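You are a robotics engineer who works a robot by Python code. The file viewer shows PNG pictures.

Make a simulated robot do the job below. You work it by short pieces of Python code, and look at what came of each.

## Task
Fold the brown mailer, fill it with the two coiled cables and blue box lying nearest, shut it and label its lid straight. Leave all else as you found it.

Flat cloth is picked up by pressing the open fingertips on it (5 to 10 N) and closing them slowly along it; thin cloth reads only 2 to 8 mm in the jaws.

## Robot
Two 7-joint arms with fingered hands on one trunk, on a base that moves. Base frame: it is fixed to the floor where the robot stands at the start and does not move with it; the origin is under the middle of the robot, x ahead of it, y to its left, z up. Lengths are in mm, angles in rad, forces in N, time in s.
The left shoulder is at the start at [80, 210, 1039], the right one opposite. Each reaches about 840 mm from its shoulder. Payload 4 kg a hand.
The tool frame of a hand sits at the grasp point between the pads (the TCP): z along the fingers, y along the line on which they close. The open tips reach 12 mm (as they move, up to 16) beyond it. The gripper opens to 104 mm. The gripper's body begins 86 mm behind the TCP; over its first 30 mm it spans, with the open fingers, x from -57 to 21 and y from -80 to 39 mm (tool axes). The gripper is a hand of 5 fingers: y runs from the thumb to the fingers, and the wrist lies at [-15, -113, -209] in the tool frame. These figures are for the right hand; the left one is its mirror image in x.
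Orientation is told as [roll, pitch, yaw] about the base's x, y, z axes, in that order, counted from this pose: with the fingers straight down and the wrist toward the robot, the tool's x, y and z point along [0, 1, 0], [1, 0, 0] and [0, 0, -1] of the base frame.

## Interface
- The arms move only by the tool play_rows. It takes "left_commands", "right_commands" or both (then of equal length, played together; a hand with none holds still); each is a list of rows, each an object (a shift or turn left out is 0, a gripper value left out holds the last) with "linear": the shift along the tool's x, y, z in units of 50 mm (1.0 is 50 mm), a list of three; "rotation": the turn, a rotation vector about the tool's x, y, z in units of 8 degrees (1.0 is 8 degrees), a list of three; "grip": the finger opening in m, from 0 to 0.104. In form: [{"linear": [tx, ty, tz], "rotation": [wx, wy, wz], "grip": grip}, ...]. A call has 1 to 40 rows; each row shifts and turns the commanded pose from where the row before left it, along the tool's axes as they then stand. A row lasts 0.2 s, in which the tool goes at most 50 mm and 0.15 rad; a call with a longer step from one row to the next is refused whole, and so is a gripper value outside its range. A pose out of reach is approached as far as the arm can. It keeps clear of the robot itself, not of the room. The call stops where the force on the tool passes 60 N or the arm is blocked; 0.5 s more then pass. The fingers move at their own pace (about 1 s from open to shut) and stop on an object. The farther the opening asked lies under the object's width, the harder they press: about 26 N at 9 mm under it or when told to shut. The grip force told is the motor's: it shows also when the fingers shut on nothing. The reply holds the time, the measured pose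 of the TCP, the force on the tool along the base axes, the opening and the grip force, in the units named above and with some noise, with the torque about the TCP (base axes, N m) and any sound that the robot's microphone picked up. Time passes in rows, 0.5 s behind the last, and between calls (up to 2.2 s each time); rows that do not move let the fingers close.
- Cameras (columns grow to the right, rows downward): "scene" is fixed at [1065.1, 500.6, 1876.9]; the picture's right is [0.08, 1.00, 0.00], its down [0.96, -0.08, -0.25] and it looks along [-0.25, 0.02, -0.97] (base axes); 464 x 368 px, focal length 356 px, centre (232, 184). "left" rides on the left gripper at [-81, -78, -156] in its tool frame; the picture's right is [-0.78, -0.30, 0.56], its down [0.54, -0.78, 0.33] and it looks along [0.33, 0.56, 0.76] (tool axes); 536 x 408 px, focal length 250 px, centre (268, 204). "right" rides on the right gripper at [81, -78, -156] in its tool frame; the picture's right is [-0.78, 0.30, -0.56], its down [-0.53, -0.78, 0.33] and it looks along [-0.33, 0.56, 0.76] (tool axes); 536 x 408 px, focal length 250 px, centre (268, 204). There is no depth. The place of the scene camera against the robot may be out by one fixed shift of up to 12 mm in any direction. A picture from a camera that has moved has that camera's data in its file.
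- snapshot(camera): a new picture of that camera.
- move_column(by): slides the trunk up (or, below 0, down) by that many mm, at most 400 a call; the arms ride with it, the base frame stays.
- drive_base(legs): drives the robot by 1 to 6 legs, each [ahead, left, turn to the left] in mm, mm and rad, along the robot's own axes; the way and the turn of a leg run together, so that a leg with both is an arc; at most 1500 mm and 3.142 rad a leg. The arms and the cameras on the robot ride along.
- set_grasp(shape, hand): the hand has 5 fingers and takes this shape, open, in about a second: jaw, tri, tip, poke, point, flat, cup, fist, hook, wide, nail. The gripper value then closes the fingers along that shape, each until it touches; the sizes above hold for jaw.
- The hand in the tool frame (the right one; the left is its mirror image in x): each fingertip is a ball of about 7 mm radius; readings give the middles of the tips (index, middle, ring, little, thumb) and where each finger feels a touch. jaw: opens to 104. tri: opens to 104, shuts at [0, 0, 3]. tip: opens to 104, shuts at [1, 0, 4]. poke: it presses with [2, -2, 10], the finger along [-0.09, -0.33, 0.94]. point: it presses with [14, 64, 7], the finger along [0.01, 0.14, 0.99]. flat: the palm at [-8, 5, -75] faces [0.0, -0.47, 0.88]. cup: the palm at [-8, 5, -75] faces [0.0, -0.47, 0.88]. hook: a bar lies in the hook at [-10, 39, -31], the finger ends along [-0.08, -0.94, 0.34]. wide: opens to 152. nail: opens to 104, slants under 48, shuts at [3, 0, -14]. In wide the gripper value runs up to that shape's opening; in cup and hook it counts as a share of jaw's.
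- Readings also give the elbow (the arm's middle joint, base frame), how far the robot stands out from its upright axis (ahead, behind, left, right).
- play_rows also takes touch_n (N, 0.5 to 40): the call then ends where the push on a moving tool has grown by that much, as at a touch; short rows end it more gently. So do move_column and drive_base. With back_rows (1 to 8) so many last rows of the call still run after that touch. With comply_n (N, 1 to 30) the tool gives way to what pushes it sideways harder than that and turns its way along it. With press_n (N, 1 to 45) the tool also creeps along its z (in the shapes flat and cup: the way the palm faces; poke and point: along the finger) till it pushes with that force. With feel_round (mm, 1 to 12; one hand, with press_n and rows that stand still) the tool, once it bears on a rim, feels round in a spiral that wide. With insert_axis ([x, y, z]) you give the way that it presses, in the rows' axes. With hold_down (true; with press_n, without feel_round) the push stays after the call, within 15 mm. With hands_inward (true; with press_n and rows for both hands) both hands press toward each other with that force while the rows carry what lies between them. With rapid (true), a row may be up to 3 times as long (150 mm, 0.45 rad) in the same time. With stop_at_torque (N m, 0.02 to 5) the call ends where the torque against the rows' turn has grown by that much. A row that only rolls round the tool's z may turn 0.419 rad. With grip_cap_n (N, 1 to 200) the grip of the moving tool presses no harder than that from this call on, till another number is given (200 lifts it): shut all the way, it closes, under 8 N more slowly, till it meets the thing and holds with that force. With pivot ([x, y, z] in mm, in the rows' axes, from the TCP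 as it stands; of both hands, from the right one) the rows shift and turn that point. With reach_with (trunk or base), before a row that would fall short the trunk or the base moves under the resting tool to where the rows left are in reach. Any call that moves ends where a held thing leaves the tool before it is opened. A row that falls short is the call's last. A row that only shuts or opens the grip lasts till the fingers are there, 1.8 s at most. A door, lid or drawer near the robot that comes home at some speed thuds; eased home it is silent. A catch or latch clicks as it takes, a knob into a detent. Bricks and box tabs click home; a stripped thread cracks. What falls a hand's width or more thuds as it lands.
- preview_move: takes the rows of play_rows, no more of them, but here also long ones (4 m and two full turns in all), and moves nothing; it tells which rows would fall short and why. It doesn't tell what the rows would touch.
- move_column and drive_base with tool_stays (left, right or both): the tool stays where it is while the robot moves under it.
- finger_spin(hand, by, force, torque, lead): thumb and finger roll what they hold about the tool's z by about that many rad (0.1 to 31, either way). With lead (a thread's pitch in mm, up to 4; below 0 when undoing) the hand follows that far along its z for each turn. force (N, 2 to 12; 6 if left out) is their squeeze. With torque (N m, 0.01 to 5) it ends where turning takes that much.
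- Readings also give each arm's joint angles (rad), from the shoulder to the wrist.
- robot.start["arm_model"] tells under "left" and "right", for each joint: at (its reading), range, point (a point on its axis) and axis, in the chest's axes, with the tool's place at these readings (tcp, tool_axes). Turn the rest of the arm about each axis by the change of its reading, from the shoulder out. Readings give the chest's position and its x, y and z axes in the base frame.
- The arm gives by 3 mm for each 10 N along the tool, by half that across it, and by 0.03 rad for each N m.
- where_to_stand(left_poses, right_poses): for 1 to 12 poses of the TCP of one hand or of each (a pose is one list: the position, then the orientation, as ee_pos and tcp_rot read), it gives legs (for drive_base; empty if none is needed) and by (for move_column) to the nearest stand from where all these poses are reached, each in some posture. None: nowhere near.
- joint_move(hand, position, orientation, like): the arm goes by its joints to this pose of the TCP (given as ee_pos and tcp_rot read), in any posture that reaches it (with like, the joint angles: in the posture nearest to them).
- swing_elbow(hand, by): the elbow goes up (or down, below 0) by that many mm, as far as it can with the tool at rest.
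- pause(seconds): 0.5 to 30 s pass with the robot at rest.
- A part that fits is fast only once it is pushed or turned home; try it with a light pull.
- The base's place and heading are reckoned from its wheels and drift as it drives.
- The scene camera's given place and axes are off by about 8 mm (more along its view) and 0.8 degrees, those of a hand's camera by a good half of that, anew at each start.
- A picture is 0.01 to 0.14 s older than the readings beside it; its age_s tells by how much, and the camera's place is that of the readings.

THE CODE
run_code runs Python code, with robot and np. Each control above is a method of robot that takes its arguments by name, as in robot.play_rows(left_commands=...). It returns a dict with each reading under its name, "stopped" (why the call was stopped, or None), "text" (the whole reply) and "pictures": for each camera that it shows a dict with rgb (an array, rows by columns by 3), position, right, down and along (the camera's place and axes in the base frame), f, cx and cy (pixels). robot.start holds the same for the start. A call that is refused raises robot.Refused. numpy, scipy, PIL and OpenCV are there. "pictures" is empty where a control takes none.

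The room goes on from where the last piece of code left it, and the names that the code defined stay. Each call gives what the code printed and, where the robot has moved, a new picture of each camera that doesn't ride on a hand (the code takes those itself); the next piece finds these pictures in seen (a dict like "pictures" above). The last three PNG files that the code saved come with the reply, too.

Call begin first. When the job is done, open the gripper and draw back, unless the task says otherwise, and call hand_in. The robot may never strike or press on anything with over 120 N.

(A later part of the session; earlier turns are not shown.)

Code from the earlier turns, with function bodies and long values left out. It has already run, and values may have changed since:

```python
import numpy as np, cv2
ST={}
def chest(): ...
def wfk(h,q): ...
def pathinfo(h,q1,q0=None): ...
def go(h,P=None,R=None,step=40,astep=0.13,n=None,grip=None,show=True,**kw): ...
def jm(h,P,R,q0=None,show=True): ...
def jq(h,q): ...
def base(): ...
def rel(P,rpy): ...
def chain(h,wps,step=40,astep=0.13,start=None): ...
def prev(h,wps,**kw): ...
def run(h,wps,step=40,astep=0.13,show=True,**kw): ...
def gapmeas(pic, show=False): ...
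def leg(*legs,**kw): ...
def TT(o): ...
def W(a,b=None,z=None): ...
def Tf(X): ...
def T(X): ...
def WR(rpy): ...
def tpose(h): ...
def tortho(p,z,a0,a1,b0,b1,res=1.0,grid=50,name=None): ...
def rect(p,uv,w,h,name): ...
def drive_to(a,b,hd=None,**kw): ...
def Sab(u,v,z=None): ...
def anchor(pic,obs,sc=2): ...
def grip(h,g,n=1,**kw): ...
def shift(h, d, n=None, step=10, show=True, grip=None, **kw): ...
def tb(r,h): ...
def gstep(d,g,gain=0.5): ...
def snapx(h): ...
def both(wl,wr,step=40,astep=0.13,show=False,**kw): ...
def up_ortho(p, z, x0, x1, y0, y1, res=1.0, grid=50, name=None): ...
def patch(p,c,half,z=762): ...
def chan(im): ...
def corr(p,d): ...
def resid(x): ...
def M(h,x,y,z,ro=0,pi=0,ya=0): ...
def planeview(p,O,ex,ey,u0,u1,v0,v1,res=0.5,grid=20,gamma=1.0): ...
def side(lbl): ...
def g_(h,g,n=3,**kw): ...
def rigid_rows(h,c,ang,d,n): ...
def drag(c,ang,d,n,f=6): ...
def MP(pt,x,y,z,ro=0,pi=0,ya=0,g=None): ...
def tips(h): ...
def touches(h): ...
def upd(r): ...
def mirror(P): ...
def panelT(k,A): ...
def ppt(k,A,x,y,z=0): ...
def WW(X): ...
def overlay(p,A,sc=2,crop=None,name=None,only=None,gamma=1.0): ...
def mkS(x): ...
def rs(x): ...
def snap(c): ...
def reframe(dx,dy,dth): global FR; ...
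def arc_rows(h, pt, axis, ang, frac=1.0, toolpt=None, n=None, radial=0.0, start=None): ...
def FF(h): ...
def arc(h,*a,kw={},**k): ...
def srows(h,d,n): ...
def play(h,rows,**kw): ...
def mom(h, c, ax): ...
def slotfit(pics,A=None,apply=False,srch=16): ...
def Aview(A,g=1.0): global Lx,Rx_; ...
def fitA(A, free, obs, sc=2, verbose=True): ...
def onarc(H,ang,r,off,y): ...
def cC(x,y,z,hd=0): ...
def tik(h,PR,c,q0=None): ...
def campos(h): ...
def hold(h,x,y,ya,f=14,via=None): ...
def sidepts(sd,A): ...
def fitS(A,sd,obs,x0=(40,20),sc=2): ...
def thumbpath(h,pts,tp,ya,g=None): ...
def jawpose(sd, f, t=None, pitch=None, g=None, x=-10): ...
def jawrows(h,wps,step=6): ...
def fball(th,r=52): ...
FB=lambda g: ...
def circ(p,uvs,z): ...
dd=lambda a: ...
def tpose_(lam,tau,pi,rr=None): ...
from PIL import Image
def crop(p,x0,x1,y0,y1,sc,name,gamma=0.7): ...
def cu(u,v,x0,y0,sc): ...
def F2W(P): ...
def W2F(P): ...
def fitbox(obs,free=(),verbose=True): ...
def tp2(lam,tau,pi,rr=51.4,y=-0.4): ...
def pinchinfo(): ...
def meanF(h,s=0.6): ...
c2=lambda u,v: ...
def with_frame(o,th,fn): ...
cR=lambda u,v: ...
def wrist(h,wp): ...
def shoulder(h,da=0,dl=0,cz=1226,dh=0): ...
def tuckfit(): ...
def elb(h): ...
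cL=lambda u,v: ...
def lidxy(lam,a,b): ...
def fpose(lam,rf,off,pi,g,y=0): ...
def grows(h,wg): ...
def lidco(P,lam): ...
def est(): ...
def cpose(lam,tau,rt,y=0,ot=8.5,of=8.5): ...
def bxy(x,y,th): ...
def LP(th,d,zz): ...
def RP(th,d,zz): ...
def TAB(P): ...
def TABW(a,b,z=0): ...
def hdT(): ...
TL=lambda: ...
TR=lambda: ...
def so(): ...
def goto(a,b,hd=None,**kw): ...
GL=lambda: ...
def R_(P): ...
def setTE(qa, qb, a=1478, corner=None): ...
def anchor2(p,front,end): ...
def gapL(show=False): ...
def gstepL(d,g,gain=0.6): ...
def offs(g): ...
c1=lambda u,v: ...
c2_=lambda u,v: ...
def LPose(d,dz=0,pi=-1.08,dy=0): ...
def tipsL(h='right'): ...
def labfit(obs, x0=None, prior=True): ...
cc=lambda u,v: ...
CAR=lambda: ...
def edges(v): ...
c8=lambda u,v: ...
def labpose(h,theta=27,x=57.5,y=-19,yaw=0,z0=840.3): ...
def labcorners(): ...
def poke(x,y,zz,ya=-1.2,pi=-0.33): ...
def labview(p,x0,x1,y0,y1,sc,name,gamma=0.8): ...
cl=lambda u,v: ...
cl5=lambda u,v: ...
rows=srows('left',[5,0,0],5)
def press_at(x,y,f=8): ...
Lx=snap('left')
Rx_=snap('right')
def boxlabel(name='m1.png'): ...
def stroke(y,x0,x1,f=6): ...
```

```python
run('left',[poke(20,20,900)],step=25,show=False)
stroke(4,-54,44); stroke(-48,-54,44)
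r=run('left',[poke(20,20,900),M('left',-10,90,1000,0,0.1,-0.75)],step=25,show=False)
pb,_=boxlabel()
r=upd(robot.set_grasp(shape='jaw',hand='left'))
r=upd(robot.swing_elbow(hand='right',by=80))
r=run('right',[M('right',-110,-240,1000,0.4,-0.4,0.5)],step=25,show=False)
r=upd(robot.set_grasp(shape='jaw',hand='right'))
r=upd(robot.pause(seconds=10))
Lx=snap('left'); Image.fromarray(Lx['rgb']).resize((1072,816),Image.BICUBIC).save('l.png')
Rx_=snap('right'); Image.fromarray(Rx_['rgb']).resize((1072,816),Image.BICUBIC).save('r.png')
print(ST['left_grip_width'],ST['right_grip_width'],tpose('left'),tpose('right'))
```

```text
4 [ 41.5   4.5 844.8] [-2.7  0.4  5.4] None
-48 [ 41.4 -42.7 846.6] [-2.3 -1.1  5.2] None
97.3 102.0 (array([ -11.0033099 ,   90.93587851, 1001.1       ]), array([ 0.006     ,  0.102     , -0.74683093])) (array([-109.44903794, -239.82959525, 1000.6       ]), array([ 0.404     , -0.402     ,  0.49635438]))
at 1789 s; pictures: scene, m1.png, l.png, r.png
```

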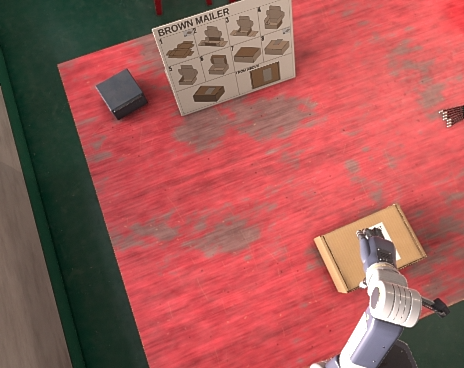

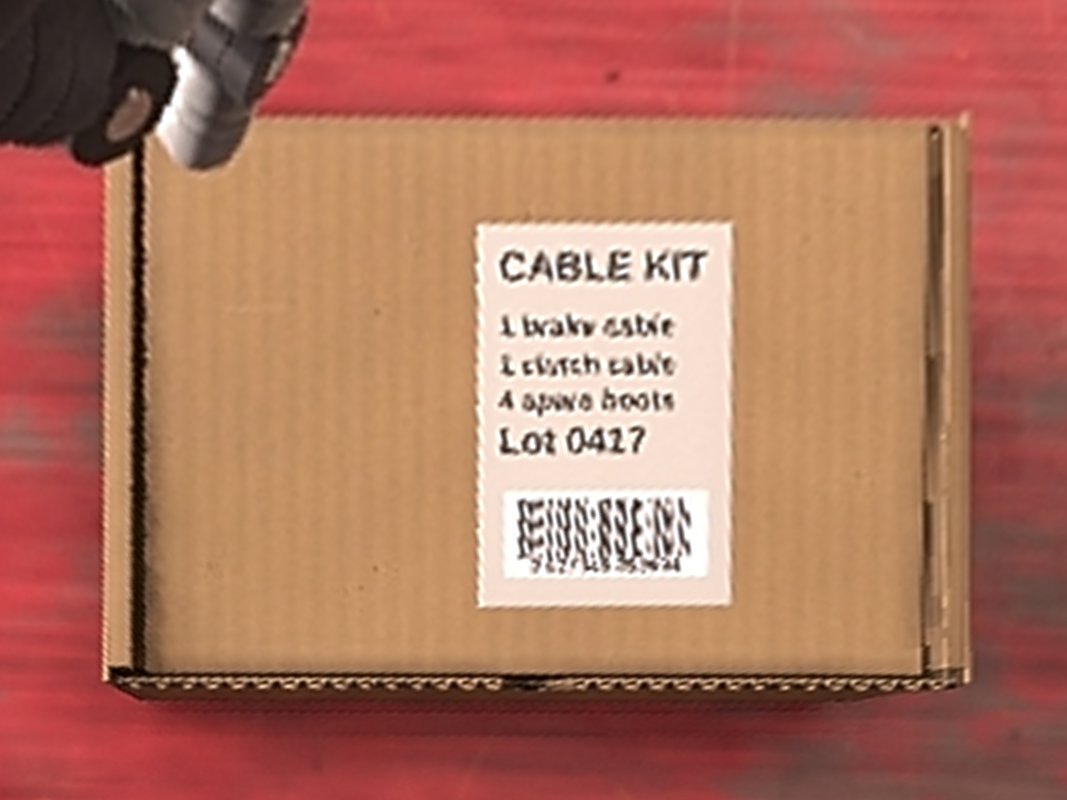

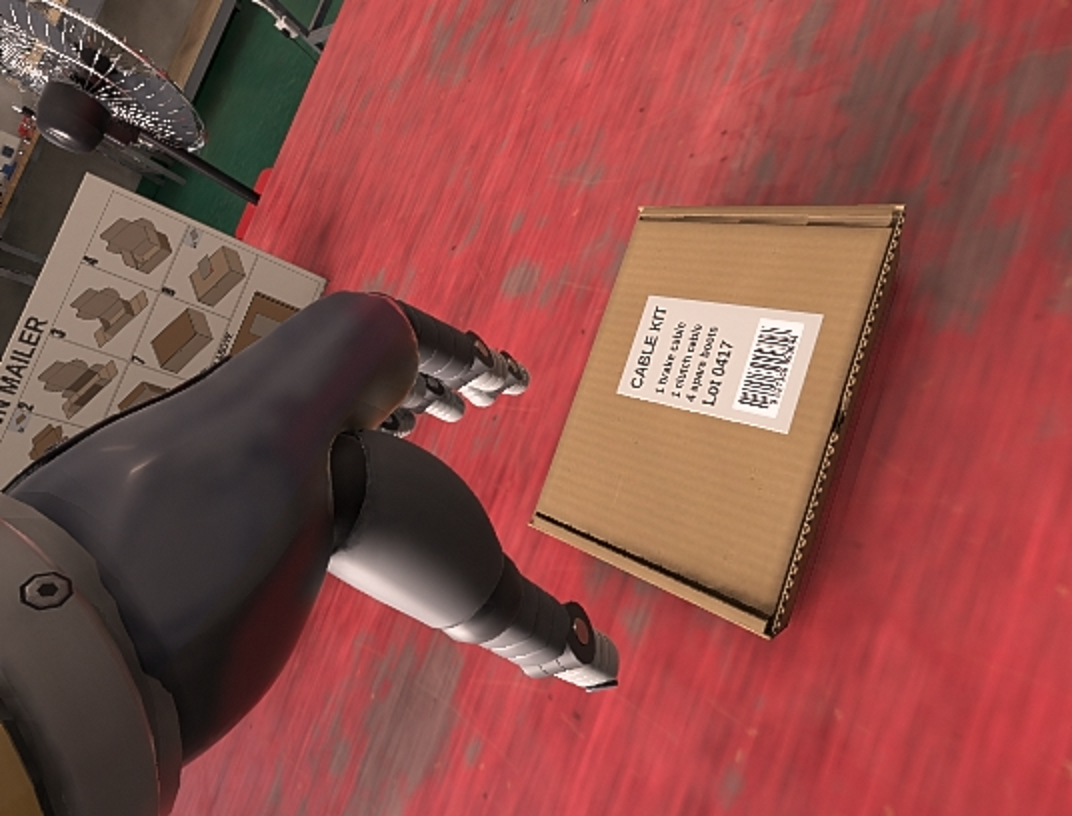

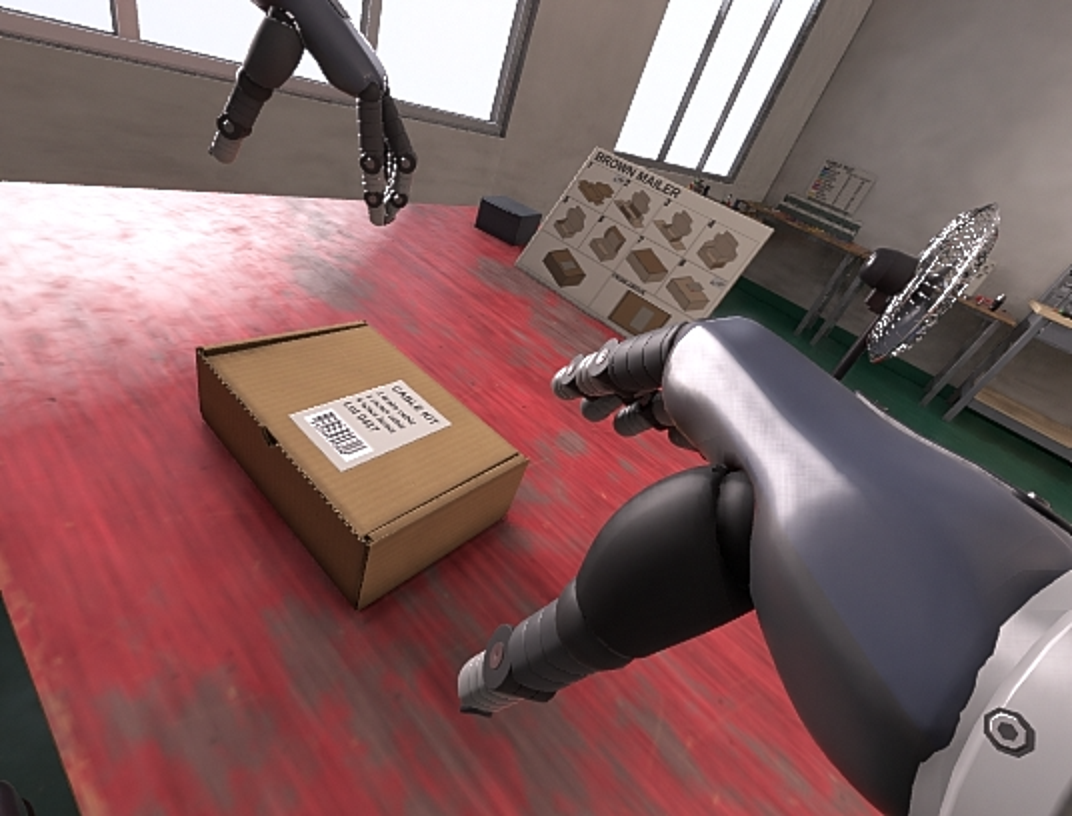

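```python
r=run('left',[M('left',-150,260,1060,0,-0.2,-0.3)],step=30,show=False)
r=run('right',[M('right',-170,-240,1060,0.2,-0.3,0.3)],step=30,show=False)
r=upd(robot.pause(seconds=5))
s1=robot.snapshot(camera='scene')['pictures']['scene']['rgb']; s0=robot.start['pictures']['scene']['rgb']
Image.fromarray(np.concatenate([s0,s1],1)).resize((464*3,552),Image.BICUBIC).save('cmp.png')
print(tpose('left')[0],tpose('right')[0],ST['left_grip_width'],ST['right_grip_width'])
```

```text
!! right hand out of reach, approached as far as the arm can: row 3 (row 3: joint 2, 7 at its end (1 is at the shoulder); short by 17.0 mm and 0.07 rad)
[-153.77685448  257.46276813 1057.2       ] [-157.54827831 -239.14909878 1047.5       ] 97.3 102.0
at 1800 s; pictures: scene, cmp.png
```

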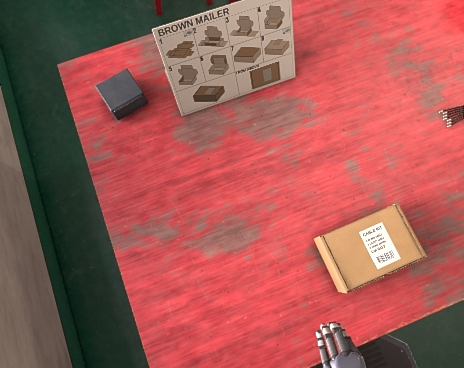

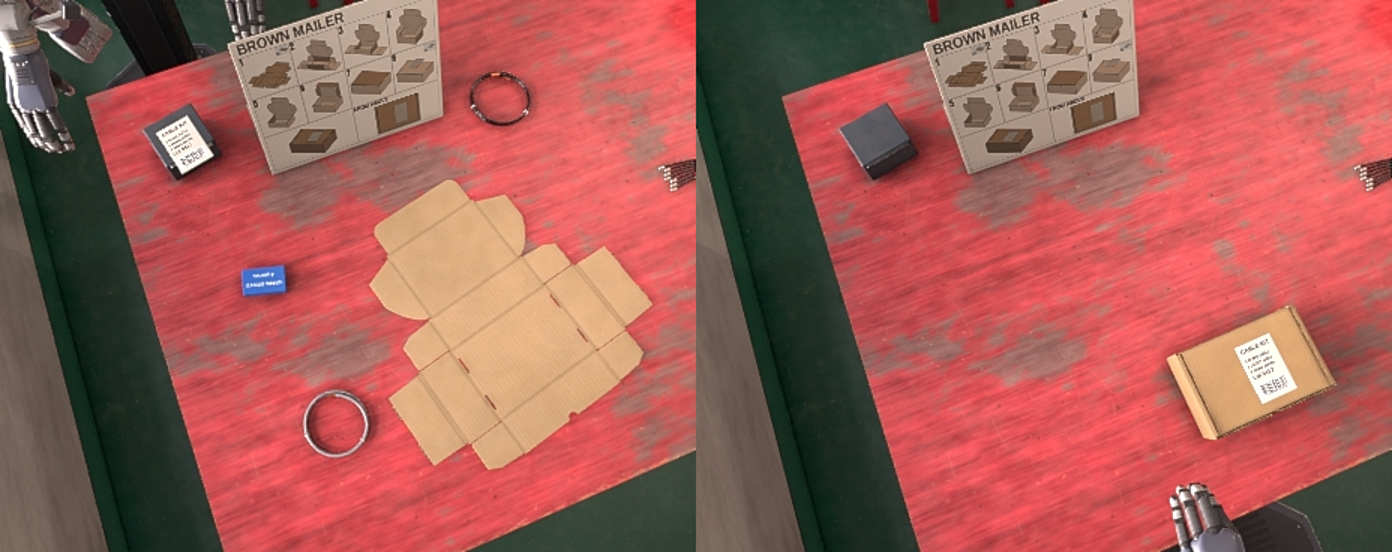

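Request:
hand_in()

```text
Handed in.
```

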